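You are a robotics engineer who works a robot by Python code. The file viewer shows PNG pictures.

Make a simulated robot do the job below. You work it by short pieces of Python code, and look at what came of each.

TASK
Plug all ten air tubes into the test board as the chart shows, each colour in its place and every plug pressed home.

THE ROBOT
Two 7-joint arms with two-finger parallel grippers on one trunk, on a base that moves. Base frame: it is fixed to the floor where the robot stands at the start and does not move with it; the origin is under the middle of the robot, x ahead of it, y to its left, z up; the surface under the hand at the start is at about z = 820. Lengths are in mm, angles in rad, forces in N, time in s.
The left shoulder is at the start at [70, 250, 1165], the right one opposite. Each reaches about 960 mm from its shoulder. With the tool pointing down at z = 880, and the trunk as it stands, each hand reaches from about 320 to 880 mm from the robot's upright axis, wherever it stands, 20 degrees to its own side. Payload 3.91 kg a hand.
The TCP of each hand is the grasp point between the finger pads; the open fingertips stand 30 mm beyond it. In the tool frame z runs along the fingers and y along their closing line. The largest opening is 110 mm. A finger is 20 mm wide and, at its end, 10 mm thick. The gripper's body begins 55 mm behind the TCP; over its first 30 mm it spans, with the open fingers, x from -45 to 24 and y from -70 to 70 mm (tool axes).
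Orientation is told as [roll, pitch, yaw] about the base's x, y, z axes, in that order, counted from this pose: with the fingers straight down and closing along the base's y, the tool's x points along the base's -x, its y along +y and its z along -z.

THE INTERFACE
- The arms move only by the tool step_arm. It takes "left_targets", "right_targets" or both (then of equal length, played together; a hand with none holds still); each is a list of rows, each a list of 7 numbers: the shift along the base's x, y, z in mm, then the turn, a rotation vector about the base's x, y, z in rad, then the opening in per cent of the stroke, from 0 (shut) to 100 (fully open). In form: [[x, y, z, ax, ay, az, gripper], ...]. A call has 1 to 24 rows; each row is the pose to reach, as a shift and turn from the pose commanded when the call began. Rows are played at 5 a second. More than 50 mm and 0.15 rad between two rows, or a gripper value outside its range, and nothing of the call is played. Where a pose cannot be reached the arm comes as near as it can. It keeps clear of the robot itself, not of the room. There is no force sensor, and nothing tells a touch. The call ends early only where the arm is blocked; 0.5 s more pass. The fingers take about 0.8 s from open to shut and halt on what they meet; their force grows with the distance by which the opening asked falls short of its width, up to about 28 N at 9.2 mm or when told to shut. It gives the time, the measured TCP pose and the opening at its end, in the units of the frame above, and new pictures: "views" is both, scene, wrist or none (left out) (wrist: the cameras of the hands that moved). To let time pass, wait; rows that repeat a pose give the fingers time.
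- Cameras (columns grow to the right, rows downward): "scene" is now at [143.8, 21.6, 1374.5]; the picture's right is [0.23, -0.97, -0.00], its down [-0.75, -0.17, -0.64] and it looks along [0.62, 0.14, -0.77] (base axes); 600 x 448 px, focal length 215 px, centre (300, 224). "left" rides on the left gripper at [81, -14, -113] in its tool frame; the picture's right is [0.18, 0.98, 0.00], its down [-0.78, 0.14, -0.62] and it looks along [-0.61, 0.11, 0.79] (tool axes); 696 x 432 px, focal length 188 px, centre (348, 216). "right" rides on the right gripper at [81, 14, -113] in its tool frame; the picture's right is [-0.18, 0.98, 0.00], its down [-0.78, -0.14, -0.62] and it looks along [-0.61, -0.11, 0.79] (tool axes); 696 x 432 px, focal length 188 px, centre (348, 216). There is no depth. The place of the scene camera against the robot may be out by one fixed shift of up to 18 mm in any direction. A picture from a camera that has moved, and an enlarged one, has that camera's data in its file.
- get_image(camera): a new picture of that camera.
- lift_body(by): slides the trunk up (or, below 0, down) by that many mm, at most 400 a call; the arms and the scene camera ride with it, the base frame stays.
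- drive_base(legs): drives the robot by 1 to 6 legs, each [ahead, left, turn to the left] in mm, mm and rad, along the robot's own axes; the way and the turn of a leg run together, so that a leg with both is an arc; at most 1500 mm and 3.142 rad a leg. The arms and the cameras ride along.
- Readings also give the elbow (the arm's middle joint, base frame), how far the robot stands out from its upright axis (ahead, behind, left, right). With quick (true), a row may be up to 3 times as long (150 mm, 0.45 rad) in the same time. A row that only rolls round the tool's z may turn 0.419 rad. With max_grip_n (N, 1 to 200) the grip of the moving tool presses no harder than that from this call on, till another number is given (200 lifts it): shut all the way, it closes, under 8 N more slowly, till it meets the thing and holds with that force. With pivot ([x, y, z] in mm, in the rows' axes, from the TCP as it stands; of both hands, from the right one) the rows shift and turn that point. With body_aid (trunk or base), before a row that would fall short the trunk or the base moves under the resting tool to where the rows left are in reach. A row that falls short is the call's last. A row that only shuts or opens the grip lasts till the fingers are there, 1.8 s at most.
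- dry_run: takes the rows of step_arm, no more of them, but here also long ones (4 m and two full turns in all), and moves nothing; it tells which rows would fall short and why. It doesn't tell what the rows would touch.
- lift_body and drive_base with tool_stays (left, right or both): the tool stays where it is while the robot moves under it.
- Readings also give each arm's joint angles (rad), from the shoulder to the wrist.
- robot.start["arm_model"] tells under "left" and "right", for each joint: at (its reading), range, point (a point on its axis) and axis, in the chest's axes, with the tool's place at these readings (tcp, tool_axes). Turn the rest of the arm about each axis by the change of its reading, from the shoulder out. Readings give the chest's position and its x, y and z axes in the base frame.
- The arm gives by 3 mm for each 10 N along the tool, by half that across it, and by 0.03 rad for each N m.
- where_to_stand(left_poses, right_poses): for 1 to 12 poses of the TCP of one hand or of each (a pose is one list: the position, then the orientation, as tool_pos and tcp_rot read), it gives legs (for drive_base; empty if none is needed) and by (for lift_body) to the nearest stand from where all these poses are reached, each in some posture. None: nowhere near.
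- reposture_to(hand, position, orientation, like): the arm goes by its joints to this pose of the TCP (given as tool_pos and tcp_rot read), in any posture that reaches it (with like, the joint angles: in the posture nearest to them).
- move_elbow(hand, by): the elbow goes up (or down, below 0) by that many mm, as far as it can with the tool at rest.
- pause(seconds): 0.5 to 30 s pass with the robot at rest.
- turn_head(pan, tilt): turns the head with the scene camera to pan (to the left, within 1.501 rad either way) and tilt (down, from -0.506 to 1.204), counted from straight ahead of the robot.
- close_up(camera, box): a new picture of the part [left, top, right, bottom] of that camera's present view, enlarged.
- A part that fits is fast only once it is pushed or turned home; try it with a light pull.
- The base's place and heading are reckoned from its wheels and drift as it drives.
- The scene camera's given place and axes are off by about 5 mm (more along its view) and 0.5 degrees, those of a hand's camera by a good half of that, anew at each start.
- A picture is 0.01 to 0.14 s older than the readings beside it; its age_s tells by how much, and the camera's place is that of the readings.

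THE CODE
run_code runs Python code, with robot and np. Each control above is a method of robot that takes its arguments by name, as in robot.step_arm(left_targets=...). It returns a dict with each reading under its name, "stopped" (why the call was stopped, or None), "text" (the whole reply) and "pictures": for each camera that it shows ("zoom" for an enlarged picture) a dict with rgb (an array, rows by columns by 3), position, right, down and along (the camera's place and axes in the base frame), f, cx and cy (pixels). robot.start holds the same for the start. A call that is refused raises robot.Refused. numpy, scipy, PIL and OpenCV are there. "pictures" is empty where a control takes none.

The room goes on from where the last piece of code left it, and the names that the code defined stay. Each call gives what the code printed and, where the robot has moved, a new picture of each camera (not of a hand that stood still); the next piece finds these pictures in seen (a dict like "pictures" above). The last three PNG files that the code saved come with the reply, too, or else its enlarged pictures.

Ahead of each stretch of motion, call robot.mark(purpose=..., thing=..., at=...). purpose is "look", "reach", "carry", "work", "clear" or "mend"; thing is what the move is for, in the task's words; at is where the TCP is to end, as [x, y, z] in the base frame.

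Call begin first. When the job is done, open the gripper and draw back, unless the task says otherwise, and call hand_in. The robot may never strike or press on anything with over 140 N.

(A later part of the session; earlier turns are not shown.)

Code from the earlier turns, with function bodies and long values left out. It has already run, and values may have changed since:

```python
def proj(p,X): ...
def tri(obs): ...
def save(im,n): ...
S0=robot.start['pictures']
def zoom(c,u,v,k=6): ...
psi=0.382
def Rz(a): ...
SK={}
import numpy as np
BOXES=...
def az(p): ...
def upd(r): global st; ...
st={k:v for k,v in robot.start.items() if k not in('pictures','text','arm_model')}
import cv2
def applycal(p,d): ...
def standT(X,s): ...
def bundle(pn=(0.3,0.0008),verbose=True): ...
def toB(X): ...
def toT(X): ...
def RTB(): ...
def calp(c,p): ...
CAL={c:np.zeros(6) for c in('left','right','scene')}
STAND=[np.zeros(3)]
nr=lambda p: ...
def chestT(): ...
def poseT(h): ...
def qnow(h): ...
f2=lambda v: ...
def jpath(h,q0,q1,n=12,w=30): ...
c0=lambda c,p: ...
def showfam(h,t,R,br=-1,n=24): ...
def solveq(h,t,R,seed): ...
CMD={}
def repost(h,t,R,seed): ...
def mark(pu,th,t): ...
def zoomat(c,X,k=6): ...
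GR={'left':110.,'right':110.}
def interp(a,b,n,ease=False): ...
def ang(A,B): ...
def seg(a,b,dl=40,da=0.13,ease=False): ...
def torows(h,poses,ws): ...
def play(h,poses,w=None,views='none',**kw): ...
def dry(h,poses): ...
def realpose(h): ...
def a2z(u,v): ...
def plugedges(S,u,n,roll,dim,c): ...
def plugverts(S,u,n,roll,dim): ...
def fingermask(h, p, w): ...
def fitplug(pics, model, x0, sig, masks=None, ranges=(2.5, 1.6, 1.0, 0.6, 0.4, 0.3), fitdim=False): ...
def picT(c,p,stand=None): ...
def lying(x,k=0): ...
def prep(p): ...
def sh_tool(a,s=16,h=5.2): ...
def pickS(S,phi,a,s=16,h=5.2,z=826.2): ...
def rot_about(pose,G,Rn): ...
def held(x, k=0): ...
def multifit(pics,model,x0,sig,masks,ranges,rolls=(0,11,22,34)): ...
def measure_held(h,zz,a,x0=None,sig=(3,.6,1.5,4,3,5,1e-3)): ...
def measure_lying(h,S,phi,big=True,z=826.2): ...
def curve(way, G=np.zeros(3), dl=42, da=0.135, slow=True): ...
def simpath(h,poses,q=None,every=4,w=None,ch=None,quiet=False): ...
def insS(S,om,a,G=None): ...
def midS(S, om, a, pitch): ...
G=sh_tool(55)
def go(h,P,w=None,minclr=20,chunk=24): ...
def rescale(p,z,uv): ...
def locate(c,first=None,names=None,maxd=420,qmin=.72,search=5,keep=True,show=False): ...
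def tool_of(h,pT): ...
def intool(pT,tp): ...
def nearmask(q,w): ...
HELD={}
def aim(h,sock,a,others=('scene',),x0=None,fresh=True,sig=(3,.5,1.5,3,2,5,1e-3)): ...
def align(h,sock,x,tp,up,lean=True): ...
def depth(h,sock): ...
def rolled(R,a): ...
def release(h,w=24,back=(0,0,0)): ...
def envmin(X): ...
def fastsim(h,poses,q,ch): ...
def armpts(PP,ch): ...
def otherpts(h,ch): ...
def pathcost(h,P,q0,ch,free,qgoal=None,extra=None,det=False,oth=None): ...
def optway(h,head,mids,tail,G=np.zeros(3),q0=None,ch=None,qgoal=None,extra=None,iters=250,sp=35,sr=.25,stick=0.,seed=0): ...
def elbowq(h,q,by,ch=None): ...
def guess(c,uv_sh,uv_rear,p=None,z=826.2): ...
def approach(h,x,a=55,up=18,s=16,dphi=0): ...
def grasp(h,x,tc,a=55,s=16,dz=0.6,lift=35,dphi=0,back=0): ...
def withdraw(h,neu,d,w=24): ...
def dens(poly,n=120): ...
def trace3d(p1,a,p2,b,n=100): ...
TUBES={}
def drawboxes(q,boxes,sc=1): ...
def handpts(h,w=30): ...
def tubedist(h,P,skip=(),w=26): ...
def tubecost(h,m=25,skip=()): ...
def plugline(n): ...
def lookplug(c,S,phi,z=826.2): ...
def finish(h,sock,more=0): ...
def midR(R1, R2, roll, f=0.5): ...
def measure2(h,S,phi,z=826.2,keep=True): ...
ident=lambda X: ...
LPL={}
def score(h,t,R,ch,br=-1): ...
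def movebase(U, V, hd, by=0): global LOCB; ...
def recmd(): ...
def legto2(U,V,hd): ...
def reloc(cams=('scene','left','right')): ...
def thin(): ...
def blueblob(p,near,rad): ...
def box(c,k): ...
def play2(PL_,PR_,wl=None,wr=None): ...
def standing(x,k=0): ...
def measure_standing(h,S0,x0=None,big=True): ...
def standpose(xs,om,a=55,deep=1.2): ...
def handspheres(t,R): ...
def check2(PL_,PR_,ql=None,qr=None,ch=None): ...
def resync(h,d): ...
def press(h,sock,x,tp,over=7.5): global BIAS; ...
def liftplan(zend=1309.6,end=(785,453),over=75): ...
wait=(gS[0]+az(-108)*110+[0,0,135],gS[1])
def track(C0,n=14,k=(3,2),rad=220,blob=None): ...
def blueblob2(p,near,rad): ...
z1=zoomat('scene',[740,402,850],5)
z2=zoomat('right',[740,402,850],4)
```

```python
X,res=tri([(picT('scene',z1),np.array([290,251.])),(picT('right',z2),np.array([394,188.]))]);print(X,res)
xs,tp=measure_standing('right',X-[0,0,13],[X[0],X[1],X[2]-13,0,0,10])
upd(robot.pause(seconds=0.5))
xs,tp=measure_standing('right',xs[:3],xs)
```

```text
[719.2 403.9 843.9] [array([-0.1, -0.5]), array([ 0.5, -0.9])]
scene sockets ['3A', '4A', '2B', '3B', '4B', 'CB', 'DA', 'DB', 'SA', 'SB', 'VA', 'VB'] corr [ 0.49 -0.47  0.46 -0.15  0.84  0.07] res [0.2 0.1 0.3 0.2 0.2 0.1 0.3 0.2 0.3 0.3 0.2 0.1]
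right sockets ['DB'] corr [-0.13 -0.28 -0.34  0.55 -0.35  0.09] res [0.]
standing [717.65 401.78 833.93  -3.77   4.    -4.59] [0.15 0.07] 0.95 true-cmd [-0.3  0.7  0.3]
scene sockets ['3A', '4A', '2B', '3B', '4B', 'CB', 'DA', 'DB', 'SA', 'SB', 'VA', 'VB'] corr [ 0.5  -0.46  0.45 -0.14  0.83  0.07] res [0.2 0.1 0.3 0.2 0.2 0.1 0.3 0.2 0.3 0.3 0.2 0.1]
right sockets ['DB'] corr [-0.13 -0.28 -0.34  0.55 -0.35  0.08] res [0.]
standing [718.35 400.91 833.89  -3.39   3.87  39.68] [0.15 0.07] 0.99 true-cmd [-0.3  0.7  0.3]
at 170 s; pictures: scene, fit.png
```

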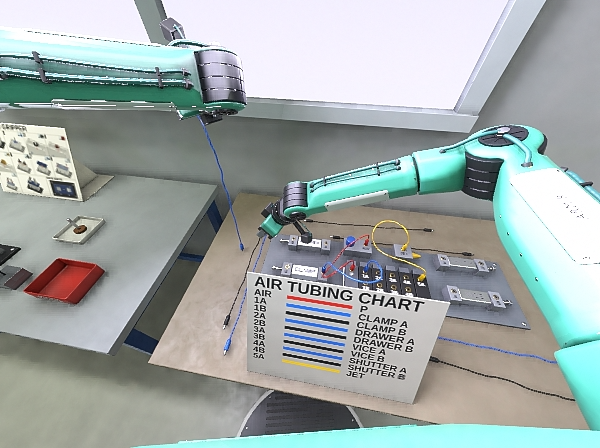

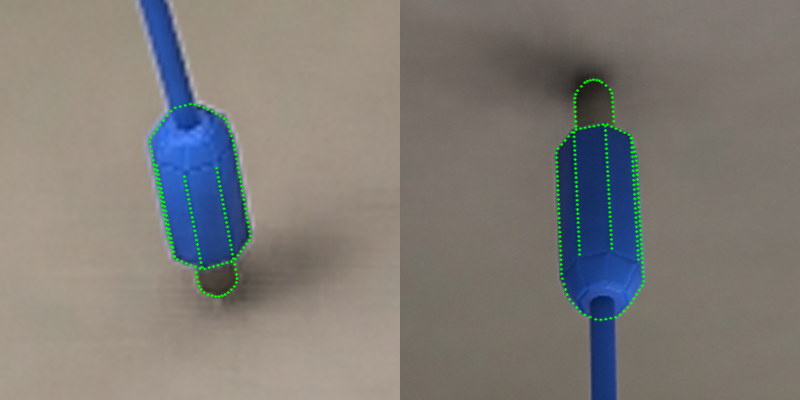

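```python
def restand(h,xs):
    z2=zoomat(h,xs[:3]+[0,0,8]);p2=locate(h,keep=False)(z2);tp=tool_of(h,p2);ms=[fingermask(h,z2,GR[h])];x0=np.array(xs);x0[2]=833.85
    x,rms,im=fitplug([p2],standing,x0,[6,6,.1,5,2,1],ms,ranges=(5,4,3,2,1.5))
    x,rms,im,q=multifit([p2],standing,x,[6,6,.3,5,2,5],ms,(1.5,1,.7,.5,.3))
    print('standing',f2(x),f2(rms),round(q,2),'true-cmd',tp[0]-CMD[h][0],'reading-cmd',poseT(h)[0]-CMD[h][0]);save(im,'fit.png');return x,tp
tg,Rg,n_,u_=standpose(xs,-108)
PR_=curve([CMD['right'],(tg+n_*45-u_*35,Rg),(tg+n_*18-u_*8,Rg)],dl=32);pathcost('right',PR_+[(tg,Rg)],qnow('right'),chestT(),(PR_[0][0],tg),det=True)
t,R=CMD['left'];mark('reach','blue tube',tg)
play2([(t+[0,0,-2],R)],PR_,None,32)
xs2,tp=restand('right',xs)
```

```text
rows 8 cost 2.70 margin 0.39(j2) arm 56 hand 12 self 187 other 999 step 0.09 min|q6| 0.42 err 0.002 qend [ 1.29 -0.01 -2.    1.11  1.4  -0.42  0.26] elbow [ 620.  -51. 1195.]
t=172.0 left at [ 760.7  424.6 1320.6] err [-0.   0.5 -0.8] 0.003 w 11.8 q [ 2.02  0.52 -1.9   1.8   0.84 -1.74 -1.29] elb [ 422.  583. 1460.]
t=172.0 right at [708.5 363.4 874.6] err [-0.8  0.5 -0.3] 0.007 w 31.9 q [ 1.32  0.04 -2.01  1.22  1.28 -0.42  0.39] elb [ 627.  -72. 1207.]
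right sockets [] corr [0. 0. 0. 0. 0. 0.] res 
standing [715.32 403.23 833.87   0.03   2.63   0.13] [0.14] 0.05 true-cmd [-0.6  1.3  0.2] reading-cmd [-0.8  0.5 -0.3]
at 172 s; pictures: scene, right, fit.png
```

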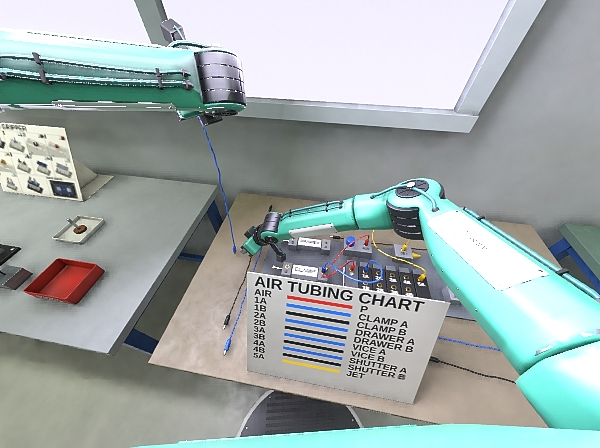

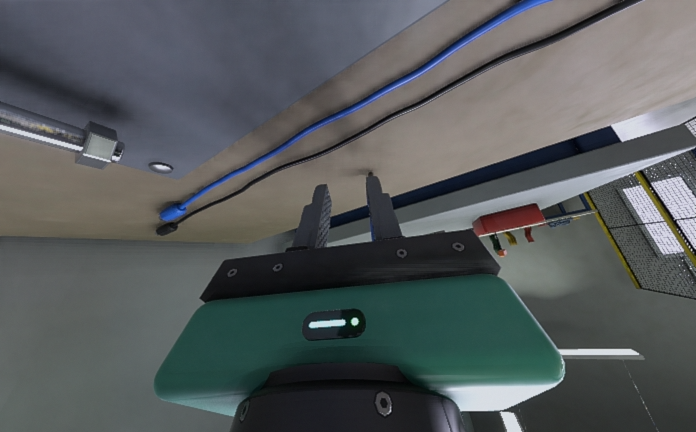

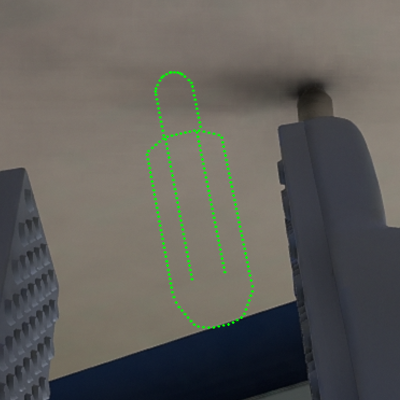

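```python
upd(robot.pause(seconds=0.5))
z1=zoomat('scene',[700,410,850],6);z2=zoomat('right',[700,410,840],6);save(np.hstack([z1['rgb'][:432],z2['rgb']]),'g.png')
```

```text
at 175 s; pictures: scene, g.png
```

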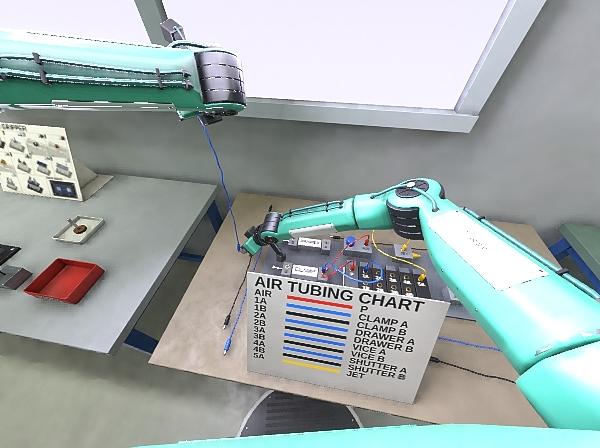

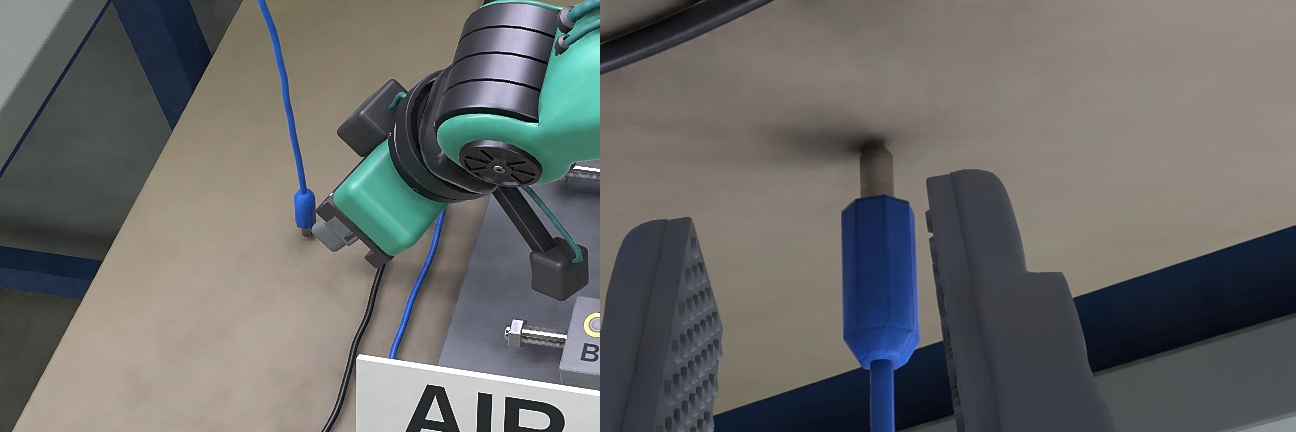

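```python
def quick(S0,n=6,dt=0.5):
    fs=locate('scene',keep=False);uv={c:proj(picT(c,robot.get_image(camera=c)['pictures'][c]),S0) for c in('scene','right')};ims=[];out=[]
    for i in range(n):
        if i: upd(robot.pause(seconds=dt))
        p1=fs(zoom('scene',*uv['scene']));z2=zoom('right',*uv['right']);p2=picT('right',z2);a,b=blueblob(p1,S0,50),blueblob(p2,S0,50)
        ims.append(cv2.resize(z2['rgb'],(260,162),interpolation=cv2.INTER_AREA))
        if a is None or b is None: print(st['time_s'],a,b);continue
        X,res=tri([(p1,a),(p2,b)]);print(st['time_s'],X,res[0]);out.append(X)
    save(np.hstack(ims),'g.png');return out
XX=quick(np.array([712,405,848.]),6)
```

```text
scene sockets ['2A', '3A', '4A', '2B', '3B', '4B', 'CB', 'DA'] corr [ 0.31 -0.2   0.48  0.19  0.98 -0.1 ] res [0.  0.1 0.1 0.3 0.1 0.2 0.3 0.3]
174.7 [699.8 352.1 877.2] [-3.2 11.8]
175.2 [699.3 351.5 878.6] [-3.1 10.9]
175.7 [699.3 351.7 878.6] [-3.1 10.9]
176.2 [699.1 351.2 879.3] [-3.1 10.9]
176.7 [699.7 351.9 877. ] [-3.1 11.7]
177.2 [699.5 351.5 878.4] [-3.1 11.1]
at 177 s; pictures: scene, g.png
```

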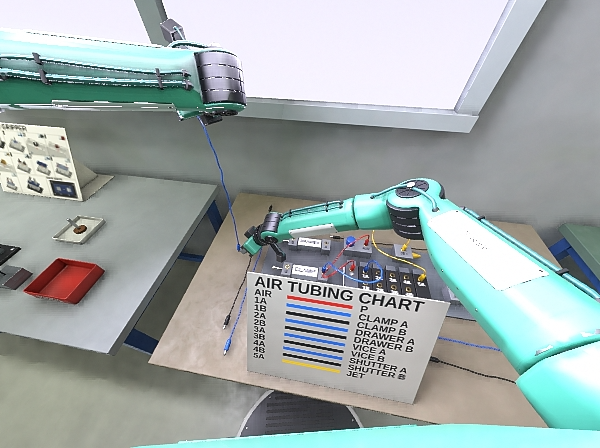

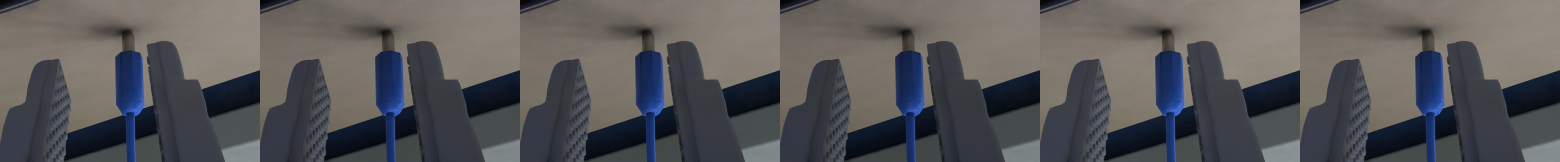

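```python
X,res=tri([(picT('scene',z1),np.array([304,210.])),(picT('right',z2),np.array([279,280.]))]);print(X,res)
xs,tp=measure_standing('right',X-[0,0,13],[X[0],X[1],X[2]-13,0,0,10])
def takestanding(xs,tp,om=-108):
    tg,Rg,n_,u_=standpose(xs,om);tg=tg-(tp[0]-CMD['right'][0])*.5-(poseT('right')[0]-CMD['right'][0])*.4
    P=curve([CMD['right'],(tg,Rg)],dl=14);play('right',P+[P[-1],P[-1]],[28]*(len(P)+1)+[0])
    zg=zoom('right',348,195);xh,im=measure_held('right',zg,55,[0,0,1.2,55,0,0,55],(3,.6,.8,1.5,3,5,1e-3));HELD['right']=xh;save(im,'g.png')
assert abs(xs[2]-833.8)<1.2
takestanding(xs,tp)
```

```text
[714.7 413.6 844.7] [array([ 0.3, -1.2]), array([ 3.1, -3.1])]
scene sockets ['3A', '4A', '2B', '3B', '4B', 'CB', 'DA'] corr [ 0.31 -0.2   0.48  0.2   0.97 -0.1 ] res [0.1 0.2 0.3 0.2 0.1 0.3 0.3]
right sockets [] corr [0. 0. 0. 0. 0. 0.] res 
standing [712.66 412.64 833.61  -7.65   6.76  -5.91] [0.28 0.07] 0.89 true-cmd [-0.5  1.2  0.1]
t=178.9 right at [712.  389.1 865.7] err [ 0.3 -0.7 -0.9] 0.003 w 11.5 q [ 1.25 -0.   -1.93  1.09  1.52 -0.42  0.12] elb [ 612.  -54. 1178.] 
held [ 0.54 -0.09  0.68 53.11 -0.63 -5.73 55.  ] [0.05] 0.64
at 179 s; pictures: scene, right, fit.png, g.png
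```

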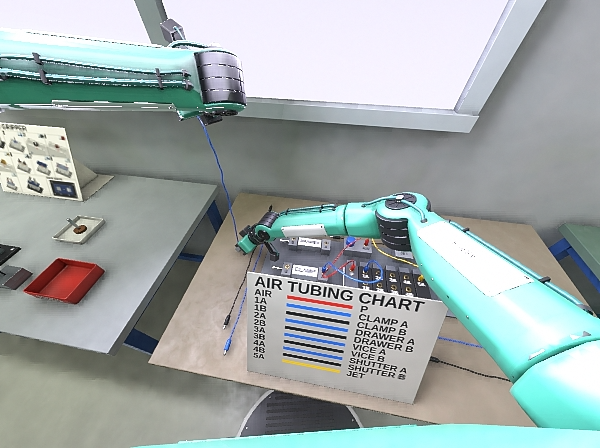

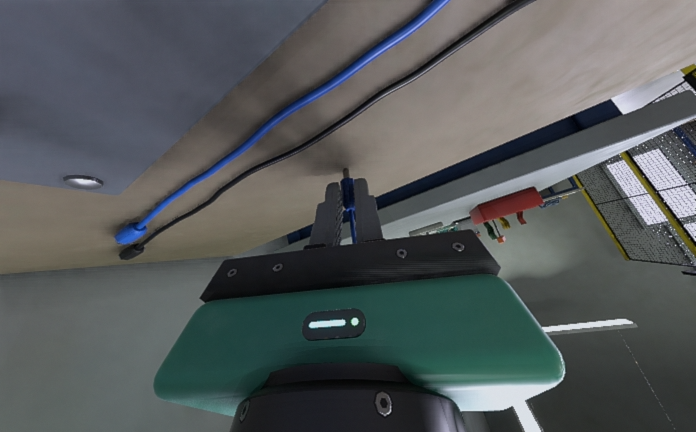

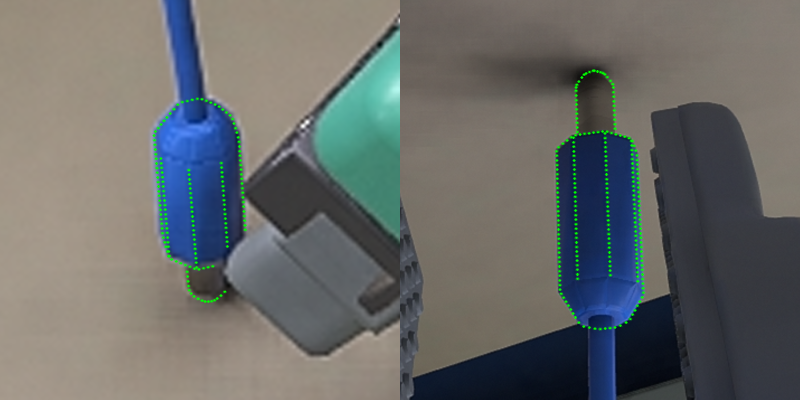

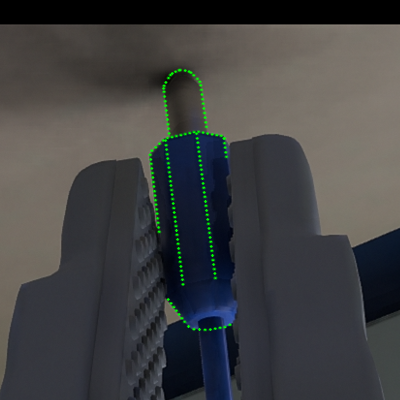

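```python
S2=SK['2A'];t,R=CMD['right'];hov=insS(S2+[0,0,22],-105,55)
PR_=curve([(t,R),(t+[0,-5,70],R),insS([735,250,1040],-106,55),insS([735,20,1075],-105,55),(hov[0]+[8,-8,75],hov[1]),hov],G,dl=40)
PL_=curve([CMD['left'],midS([790,440,1270],65,55,30),midS([790,310,1200],85,55,75),insS([790,170,1110],90,55)],G,dl=30,da=.1)
print(len(PL_),len(PR_));check2(PL_,PR_)
print(robot.dry_run(left_targets=torows('left',PL_[-24:],[0]*len(PL_[-24:])))['text'],dry('right',PR_))
```

```text
24 22
left rows 24 cost 5.98 margin 0.23(j6) arm 206 hand 160 self 248 other 999 step 0.08 min|q6| 1.28 err 0.003 qend [ 1.44  0.32 -1.37  1.26  1.87 -1.28 -0.91] elbow [ 496.  522. 1265.]
right rows 24 cost 11.38 margin 0.41(j2) arm 51 hand 27 self 190 other 999 step 0.11 min|q6| 0.40 err 0.001 qend [ 1.48  1.2  -2.15  1.96  1.58 -0.4  -0.49] elbow [ 485. -478. 1288.]
arms apart 153 span [426 396 358 325 300 283 275 277 289 303 319 335 351 368 387 407 425 435 435 426 410 390 372 362] tubes 224.0 27.0
every row is in reach every row is in reach
at 179 s; pictures: scene
```

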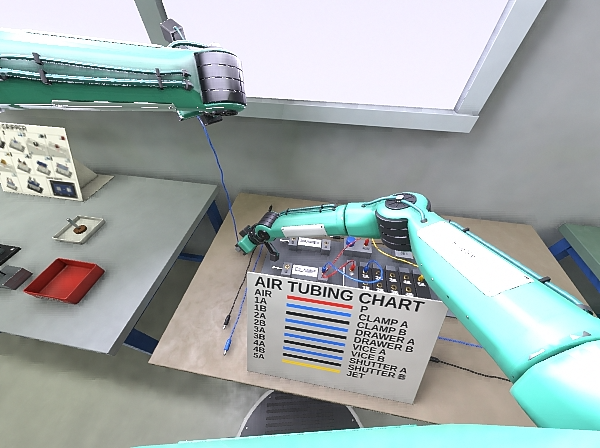

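```python
PL_=curve([CMD['left'],midS([790,430,1265],65,55,30),midS([790,300,1195],85,55,75),insS([790,165,1100],90,55)],G,dl=36,da=.125)
PR_=[CMD['right']]*1+PR_;check2(PL_,PR_)
mark('carry','blue tube',insS(S2,-105,55)[0]);play2(PL_,PR_)
x,tp,im,zr=aim('right','2A',55,others=('scene','left'));save(im,'fit.png');z_=zoomat('scene',[720,50,980],2.6);save(z_['rgb'],'g.png')
```

```text
left rows 23 cost 5.91 margin 0.23(j6) arm 204 hand 160 self 247 other 999 step 0.10 min|q6| 1.28 err 0.003 qend [ 1.42  0.32 -1.37  1.26  1.86 -1.28 -0.91] elbow [ 497.  519. 1258.]
right rows 23 cost 11.83 margin 0.39(j2) arm 39 hand 14 self 184 other 999 step 0.11 min|q6| 0.40 err 0.002 qend [ 1.48  1.2  -2.15  1.96  1.58 -0.4  -0.49] elbow [ 485. -478. 1288.]
arms apart 158 span [444 423 391 350 315 286 264 249 241 239 239 241 244 246 245 249 255 269 291 317 335 347 353] tubes 214.0 27.0
t=184.7 left at [ 789.3  185.5 1135.9] err [-0.7  0.3  1.1] 0.003 w 11.8 q [ 1.42  0.33 -1.37  1.28  1.85 -1.27 -0.9 ] elb [ 492.  524. 1259.]
t=184.7 right at [ 672.1 -113.7  921.3] err [ 0.  -1.6 -0.6] 0.007 w 11.5 q [ 1.5   1.2  -2.17  1.98  1.54 -0.4  -0.45] elb [ 484. -478. 1290.]
right sockets ['2A', '3A', '4A', '1B', '2B', '3B'] corr [ 0.52 -1.21 -0.8   1.4  -0.67 -0.11] res [0.2 0.5 0.4 0.5 0.3 0. ]
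scene sockets ['3A', '2B', '3B', '4B', 'CB', 'DA', 'DB', 'VA', 'VB'] corr [ 0.45 -0.13  0.47  0.18  0.95  0.01] res [0.2 0.3 0.2 0.2 0.1 0.1 0.2 0.3 0.2]
left sockets ['1B', '2B', '3B', 'DA'] corr [-0.09  0.1  -0.13 -0.78  0.28 -0.31] res [0.3 0.  0.2 0. ]
held [ 0.65 -0.04 -0.17 56.65 -0.09 -4.34 55.  ] [0.07 0.21 0.15] 1.33
tip-socket [ 1.24 -0.62  7.3 ] lean deg [0.43 1.44] true-cmd [ 0.96 -1.   -0.2 ] [-2.2   1.61 -7.46]
at 185 s; pictures: scene, right, left, fit.png, g.png
```

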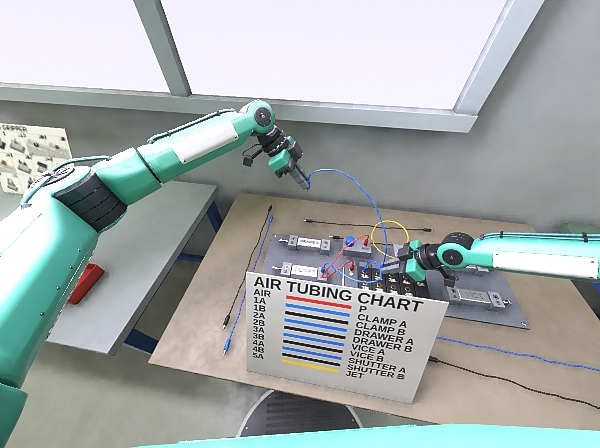

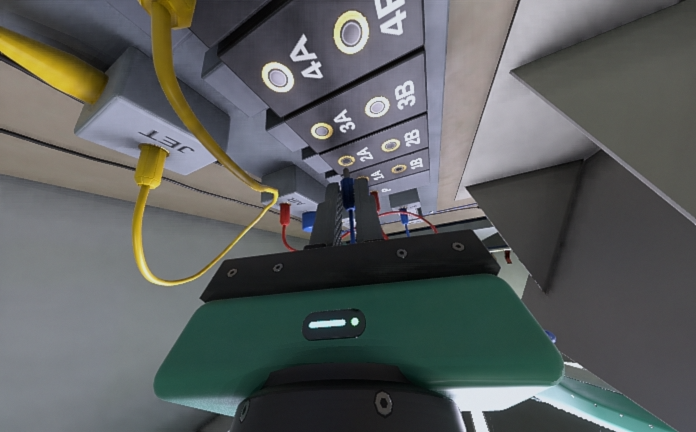

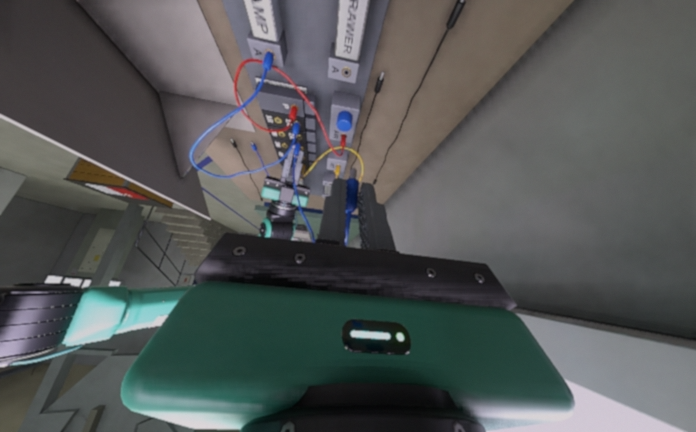

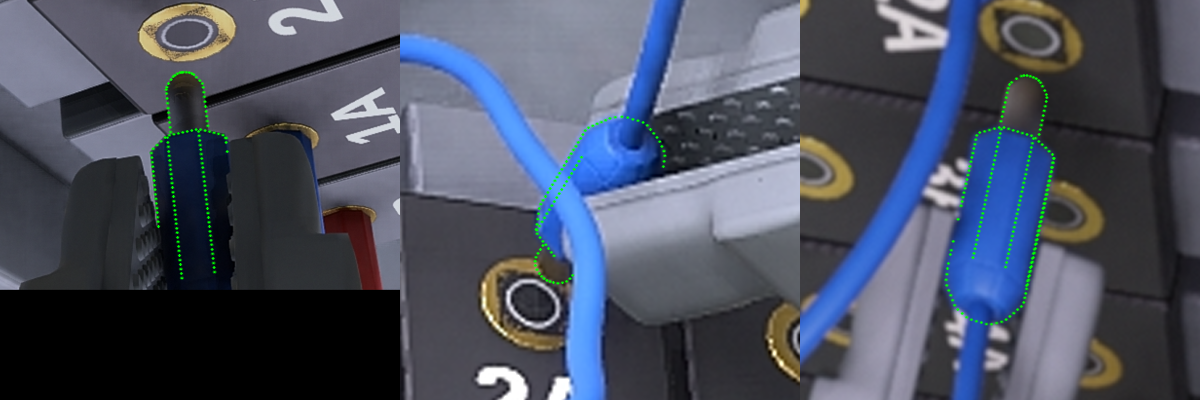

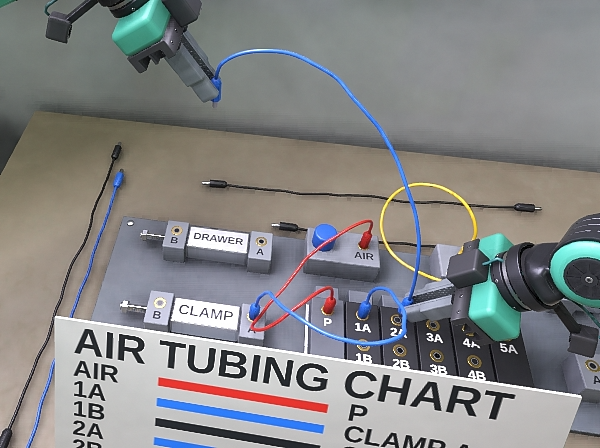

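```python
mark('work','blue tube',insS(S2,-105,55)[0]);neu=press('right','2A',x,tp,8.5)
```

```text
t=186.5 right at [ 671.9 -111.9  899.1] err [ 0.8 -1.3  6.4] 0.015 w 11.7 q [ 1.4   1.18 -2.1   1.94  1.51 -0.38 -0.45] elb [ 486. -477. 1277.] 
right sockets ['4A', '1B', '2B', '3B'] corr [-0.41 -0.66 -0.4   1.47  0.25  0.22] res [0.3 0.4 0.3 0.4]
  shoulder-socket (by hand pose) [ 0.27  0.47 -0.53] true-cmd [ 1.05 -0.9   7.49]
t=187.1 right at [ 672.2 -111.5  899.4] err [ 1.1 -0.9 -2.7] 0.005 w 11.7 q [ 1.41  1.18 -2.1   1.94  1.49 -0.4  -0.42] elb [ 486. -477. 1277.] 
right sockets ['4A', '1B', '2B', '3B'] corr [-0.34 -0.77  0.18 -2.4  -0.5   1.54] res [0.3 0.3 0.3 0.6]
  shoulder-socket (by hand pose) [ 0.29  0.48 -0.61] true-cmd [ 1.4  -0.61 -1.88]
pull moved it -0.08
at 187 s; pictures: scene, right, g.png
```

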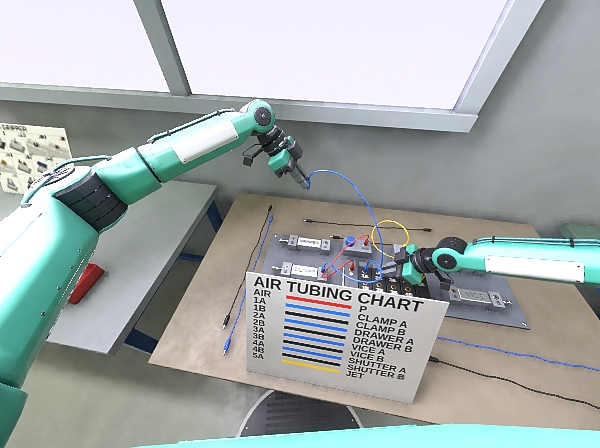

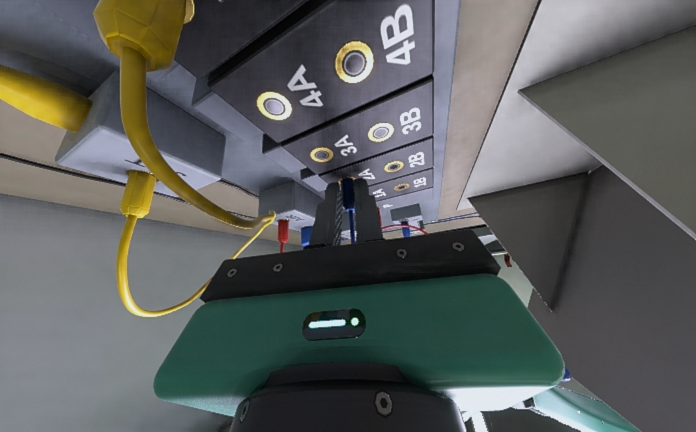

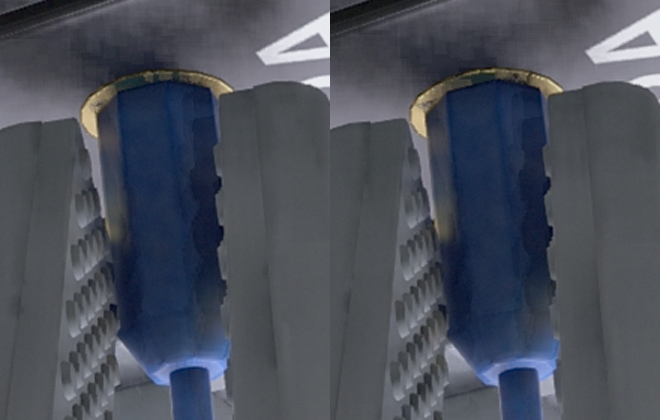

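```python
SD=SK['DA'];t,R=neu
PR_=[(t,R),(t,R)]+curve([(t,R),(t+[-8,-40,45],R),(t+[0,-60,130],R)])
hov=insS(SD+[0,0,21],90,55)
PL_=[CMD['left']]*2+curve([CMD['left'],insS([820,125,990],88,55),(hov[0]+[8,3,35],hov[1]),hov],G,dl=36)
check2(PL_,PR_)
mark('carry','blue tube',insS(SD,90,55)[0])
play2(PL_,PR_,None,[0,24])
x,tp,im,zr=aim('left','DA',55,others=('scene','right'));save(im,'fit.png');z_=zoomat('scene',[720,30,930],3.5);save(z_['rgb'],'g.png')
```

```text
left rows 11 cost 3.90 margin 0.55(j2) arm 80 hand 25 self 206 other 999 step 0.08 min|q6| 1.01 err 0.003 qend [ 1.15  0.16 -1.49  1.1   1.72 -1.01 -1.02] elbow [ 493.  451. 1152.]
right rows 11 cost 2.76 margin 0.44(j4) arm 94 hand 5 self 321 other 999 step 0.09 min|q6| 0.40 err 0.003 qend [ 1.63  1.44 -1.99  2.07  1.76 -0.74 -0.64] elbow [ 403. -528. 1307.]
arms apart 246 span [366 366 361 352 334 317 301 282 274 277 280] tubes 33.0 27.0
t=190.6 left at [771.7 110.5 923. ] err [-0.1  0.9  0.2] 0.004 w 11.8 q [ 1.15  0.16 -1.5   1.11  1.71 -1.01 -1.01] elb [ 490.  455. 1156.]
t=190.6 right at [ 671.1 -169.8 1030.1] err [ 0.   0.9 -0.2] 0.004 w 23.7 q [ 1.58  1.45 -1.94  2.08  1.74 -0.74 -0.63] elb [ 399. -528. 1310.]
left sockets ['1B', 'DA'] corr [ 0.31  0.27  0.17  0.7  -0.18  1.62] res [0.1 0.1]
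scene sockets ['3A', '4A', '2B', '3B', '4B', 'CB', 'DA', 'DB', 'SA', 'SB', 'VA', 'VB'] corr [ 0.45 -0.36  0.46 -0.05  0.85  0.11] res [0.3 0.1 0.3 0.2 0.2 0.3 0.1 0.2 0.2 0.3 0.3 0.1]
right sockets ['3A', '4A', '1B', '2B', '3B', '4B', 'CB', 'DA'] corr [ 0.06  1.1   0.12  1.09 -0.7  -0.21] res [0.2 0.1 0.4 0.2 0.1 0.4 0.3 0.1]
held [ 0.07  0.23 -0.09 55.28  0.52 24.44 55.  ] [0.1  0.24 0.15] 1.21
tip-socket [ 0.47 -0.32  6.92] lean deg [ 0.34 -0.41] true-cmd [ 0.21 -0.04 -0.25] [-2.35  3.2   2.63]
at 191 s; pictures: scene, right, left, fit.png, g.png
```

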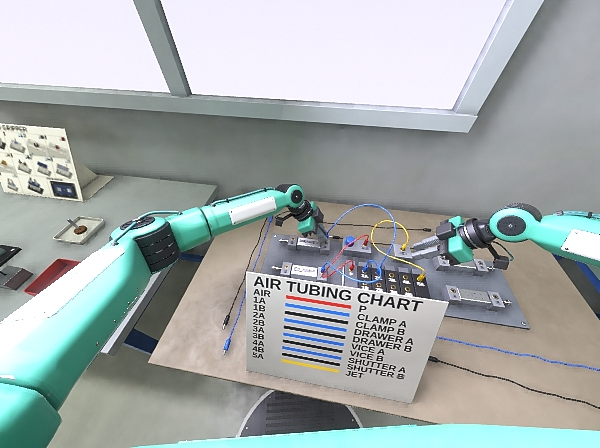

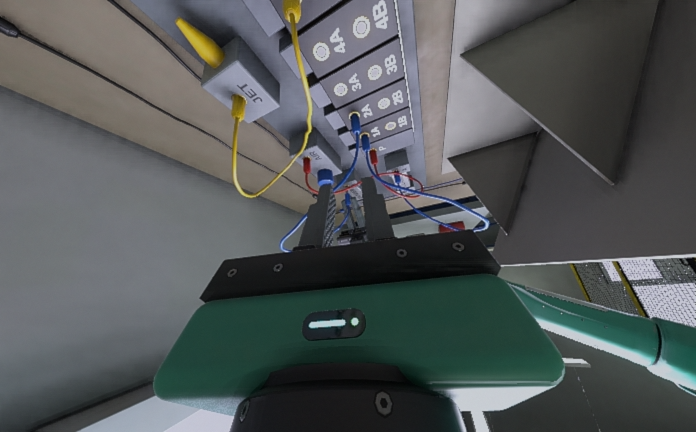

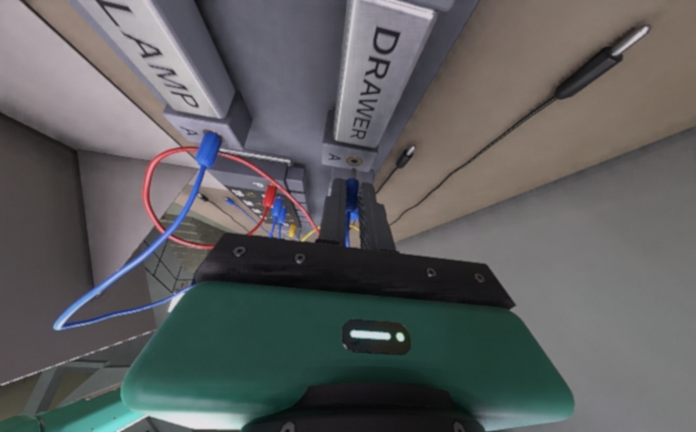

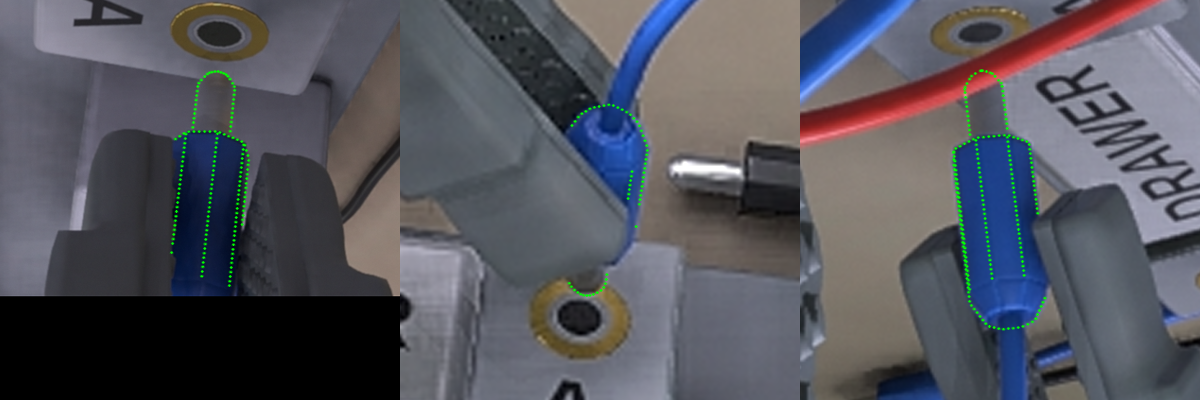

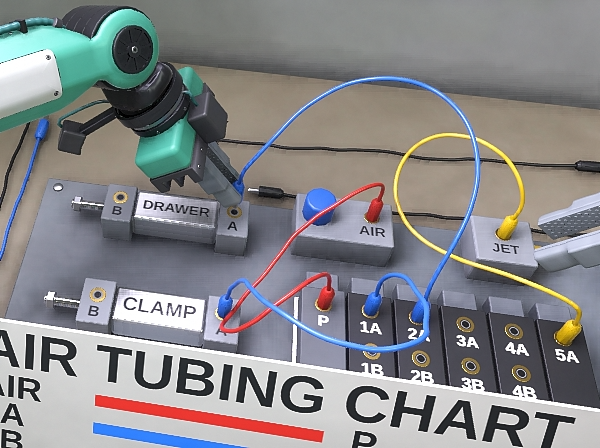

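```python
mark('work','blue tube',insS(SD,90,55)[0]);neu=press('left','DA',x,tp,10)
fs=locate('scene',keep=False);fr=locate('right',keep=False)
zs=zoomat('scene',[720,0,950],3.6);zr=zoom('right',380,200,2.4);save(np.hstack([zs['rgb'][:432],zr['rgb']]),'l.png')
```

```text
t=192.4 left at [772.4 108.1 902. ] err [ 0.9 -1.5  9.8] 0.011 w 11.8 q [ 1.12  0.14 -1.49  1.05  1.71 -1.   -1.06] elb [ 486.  446. 1139.] 
left sockets [] corr [0. 0. 0. 0. 0. 0.] res 
  shoulder-socket (by hand pose) [-0.36  0.43 -0.63] true-cmd [-0.13  0.65  8.94]
t=193.0 left at [772.5 107.7 902.4] err [ 1.  -2.  -0.8] 0.005 w 11.8 q [ 1.12  0.14 -1.49  1.07  1.7  -1.   -1.03] elb [ 485.  447. 1142.] 
left sockets ['1B'] corr [-0.13  0.14 -0.06 -0.24 -0.3  -0.14] res [0.]
  shoulder-socket (by hand pose) [-0.79 -1.56 -0.66] true-cmd [-0.48 -1.73 -1.84]
pull moved it -0.02
scene sockets ['3A', '4A', '2B', '3B', '4B', 'CB', 'DB', 'SA', 'SB', 'VA', 'VB'] corr [ 0.2  -0.14 -0.17  0.19  0.89 -0.11] res [0.2 0.1 0.2 0.  0.1 0.1 0.1 0.1 0.2 0.2 0.1]
right sockets ['3A', '4A', '1B', '2B', '3B', '4B'] corr [ 0.43 -0.11 -0.57  0.26  0.03  0.06] res [0.2 0.1 0.1 0.  0.1 0.2]
at 193 s; pictures: scene, left, g.png, l.png
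```

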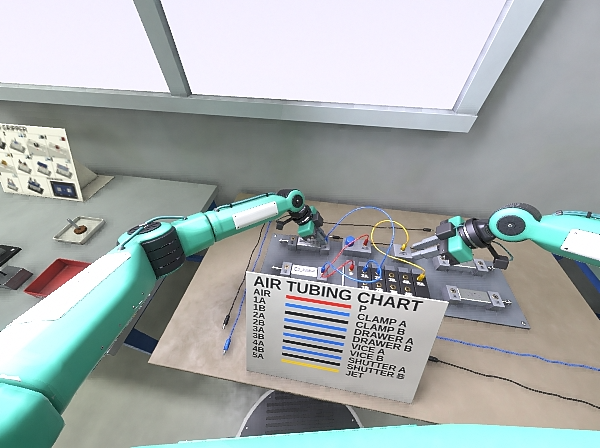

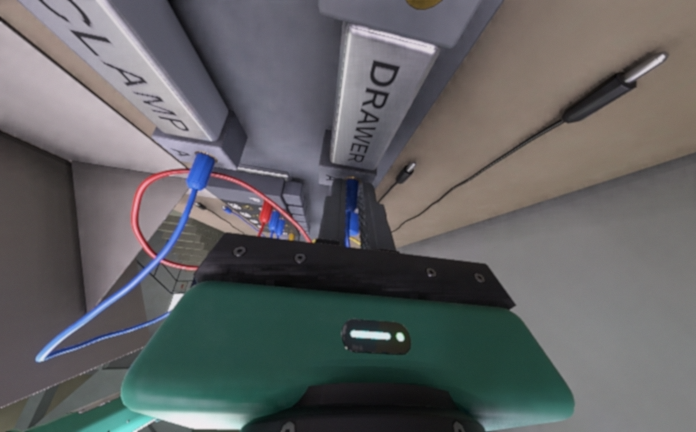

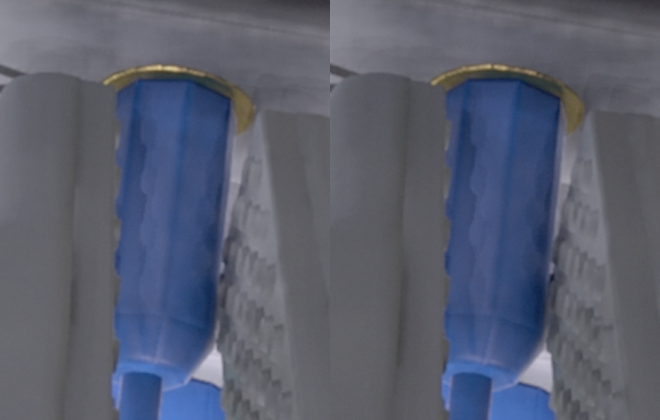

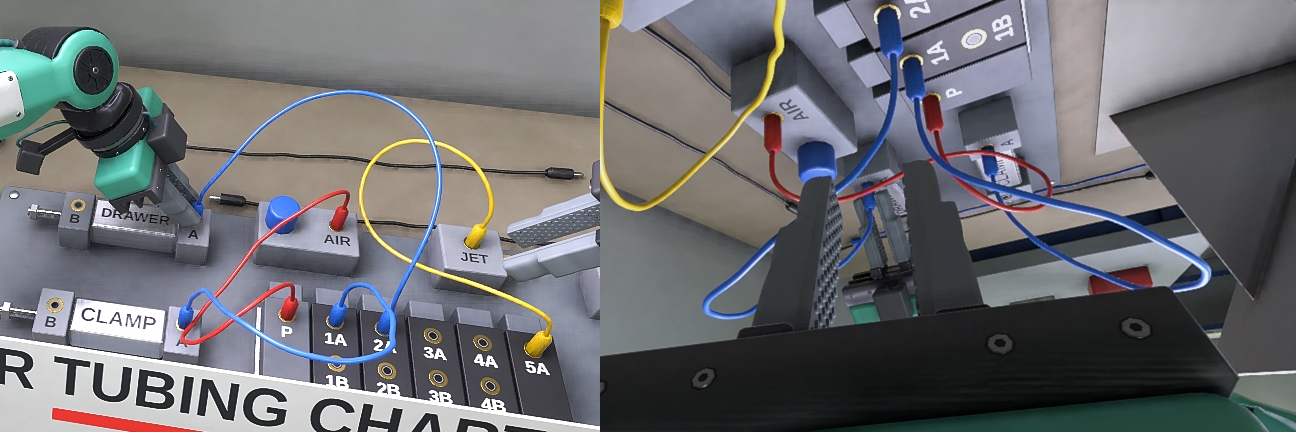

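```python
sa=[(387,313),(400,290),(425,245),(440,190),(432,140),(400,103),(350,91),(300,103),(250,138),(215,175),(200,198)]
rb=[(292,58),(290,105),(270,160),(235,192),(170,245),(115,290),(107,308),(130,316),(190,300),(245,262),(265,235),(270,212)]
X=trace3d(fs(zs),sa,fr(zr),rb);print(X[::3].round(0).tolist(),np.linalg.norm(np.diff(X,axis=0),axis=1).sum())
TUBES['b2']=np.vstack([plugline('2A'),X,plugline('DA')])
xb=LPL['k3f'];g=approach('left',xb,55,22);t,R=neu
Pg=optway('left',[(t,R),(t+az(90)*45+[0,0,40],R)],[midS([880,300,950],40,55,40)],[(g[0]+[-12,-4,25],g[1]),g],G=G,iters=80,sp=15,stick=.1,extra=tubecost('left'));print(dry('left',Pg))
mark('clear','blue tube',t+az(90)*45+[0,0,40]);play('left',[(t,R),(t,R)]+Pg[:3],[0]+[24]*4)
mark('reach','black tube',g[0]-[0,0,22]);go('left',Pg[3:],24)
x,tp,zz=measure2('left',xb,xb[3])
```

```text
[[679.0, -89.0, 891.0], [687.0, -94.0, 937.0], [714.0, -106.0, 973.0], [754.0, -111.0, 996.0], [798.0, -100.0, 1009.0], [832.0, -68.0, 1009.0], [837.0, -22.0, 1004.0], [823.0, 20.0, 987.0], [800.0, 53.0, 962.0], [779.0, 79.0, 929.0]] 458.5092786741338
rows 20 cost 8.00 margin 0.47(j3) arm 83 hand 7 self 208 other 264 step 0.15 min|q6| 0.36 err 0.003 qend [ 1.28  0.22 -2.08  0.89  0.24 -0.36 -1.4 ] elbow [ 497.  479. 1191.]
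  vias [array([874., 293., 938.])]
every row is in reach
t=194.6 left at [772.2 168.2 948. ] err [ 1.1 -0.2  0.4] 0.001 w 23.7 q [ 1.21  0.27 -1.5   1.22  1.67 -1.07 -1.04] elb [ 484.  497. 1172.] 
t=198.5 left at [929. 354. 868.] err [-1.4  0.5 -0.4] 0.003 w 23.7 q [ 1.28  0.23 -2.08  0.91  0.23 -0.38 -1.4 ] elb [ 493.  486. 1192.] 
   predicted [ 1.28  0.22 -2.08  0.88  0.24 -0.36 -1.4 ]
left sockets [] corr [0. 0. 0. 0. 0. 0.] res 
plug [964.39 353.62 826.2   -1.36  -0.07  25.81] [0.12] 0.47 free z 823.8 true-cmd [-1.1  1.8 -1.1]
at 198 s; pictures: scene, left, fit.png
```

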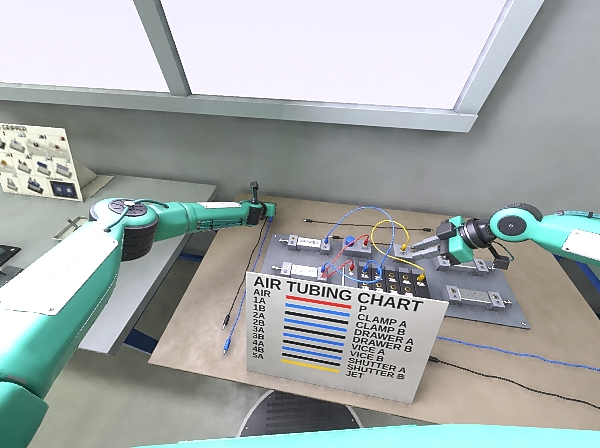

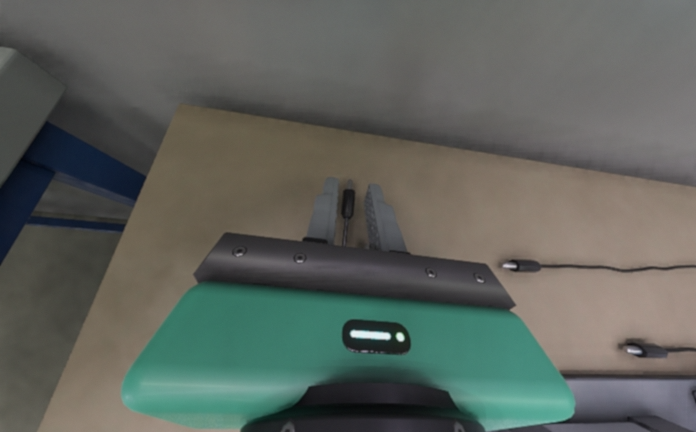

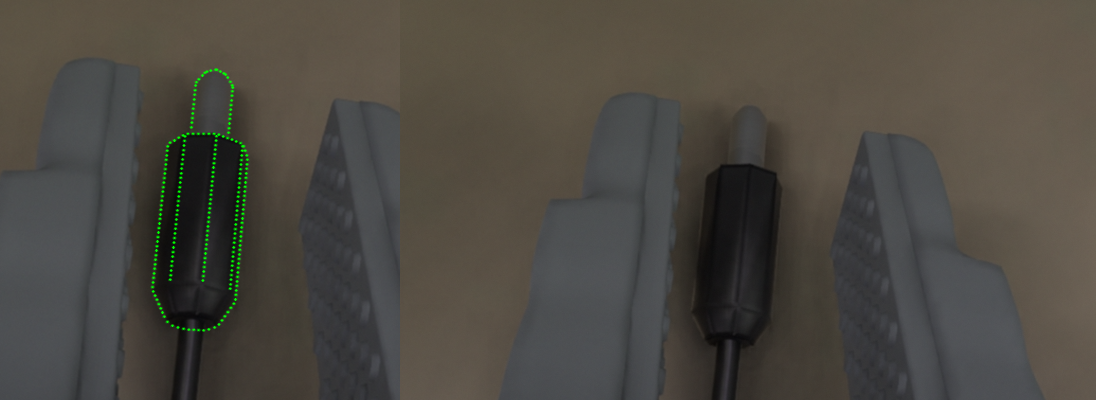

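```python
q=applycal(S0['scene'],CAL['scene']);q['position']=standT(q['position']+CAL['shift'],STAND[0])
for k_ in('right','down','along'):q[k_]=q[k_]@Rz(psi)
pn=picT('scene',robot.get_image(camera='scene')['pictures']['scene'])
print(tri([(q,np.array([341,43.])),(pn,np.array([471,133.]))]),tri([(q,np.array([323,22.])),(pn,np.array([456,108.]))]))
im=grasp('left',x,tp[0],dz=0.6);save(im,'g.png')
```

```text
(array([ 989.5, -292. , 1206. ]), [array([ 0.4, -0.5]), array([-0.7,  0.3])]) (array([1057.4, -247.5, 1247.5]), [array([ 0.7, -0.9]), array([-1. ,  0.6])])
t=200.4 left at [931.2 352.6 847.8] err [ 0.6 -0.   0.8] 0.002 w 11.5 q [ 1.24  0.2  -2.06  0.83  0.19 -0.36 -1.39] elb [ 493.  473. 1173.] 
held [ 0.   -0.24 -0.64 57.9   0.63 29.37 55.  ] [0.12] 0.46
at 200 s; pictures: scene, left, g.png
```

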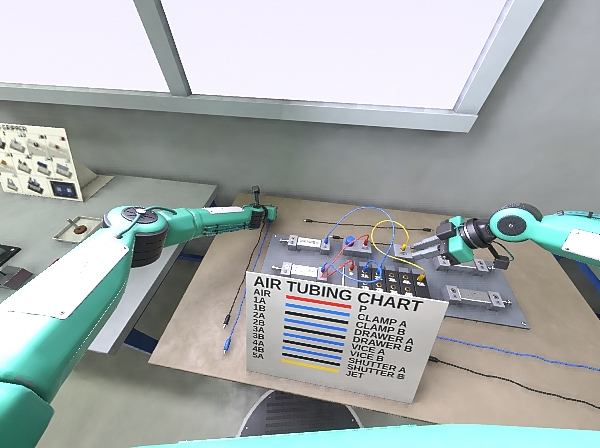

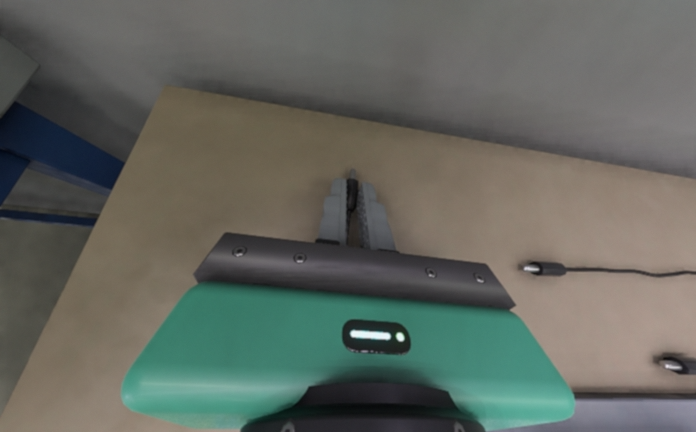

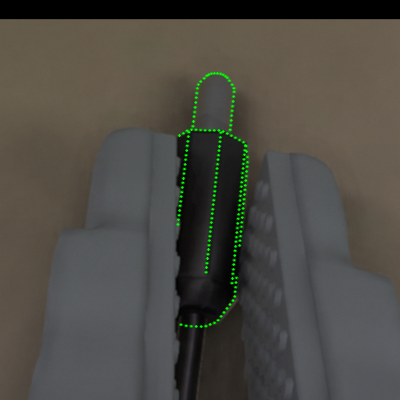

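```python
BOXES['sill']=([985,-298,1198],[1060,1500,1252])
t,R=CMD['left']
PL_=curve([(t,R),(t+[-8,4,50],R),midS([925,440,1090],15,55,0),midS([915,480,1238],38,55,-8)],G,dl=32)
PR_=curve([CMD['right'],insS([690,-100,1110],-106,55),insS([700,130,1110],-108,55),wait],G,dl=34)
PL_=PL_+[PL_[-1]]*0;check2(PL_,PR_)
mark('carry','black tube',PL_[-1][0]);play2(PL_,PR_,None,36)
z1=zoomat('scene',[680,402,860],4);z2=zoomat('right',[680,402,840],3);save(np.hstack([z1['rgb'][:432],z2['rgb']]),'g.png')
```

```text
left rows 20 cost 6.73 margin 0.43(j3) arm 83 hand 15 self 222 other 999 step 0.10 min|q6| 0.37 err 0.002 qend [ 1.94  0.43 -2.09  1.43  0.8  -1.21 -1.42] elbow [ 456.  552. 1439.]
right rows 20 cost 8.71 margin 0.38(j4) arm 97 hand 51 self 248 other 999 step 0.11 min|q6| 0.69 err 0.002 qend [ 1.49  0.31 -1.88  1.65  1.17 -0.69  0.5 ] elbow [ 649. -176. 1277.]
arms apart 148 span [597 592 585 576 554 525 497 471 445 419 393 370 350 339 334 334 333 337 341 344] tubes 212.0 52.0
t=205.6 left at [ 885.4  457.1 1252.5] err [-0.2  0.1 -0.7] 0.004 w 11.5 q [ 1.96  0.43 -2.1   1.45  0.81 -1.22 -1.41] elb [ 452.  553. 1440.]
t=205.6 right at [ 698.4  279.1 1003.4] err [-1.3  0.9 -0.4] 0.006 w 35.8 q [ 1.52  0.31 -1.9   1.67  1.16 -0.68  0.54] elb [ 650. -175. 1286.]
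at 206 s; pictures: scene, right, left, g.png
```

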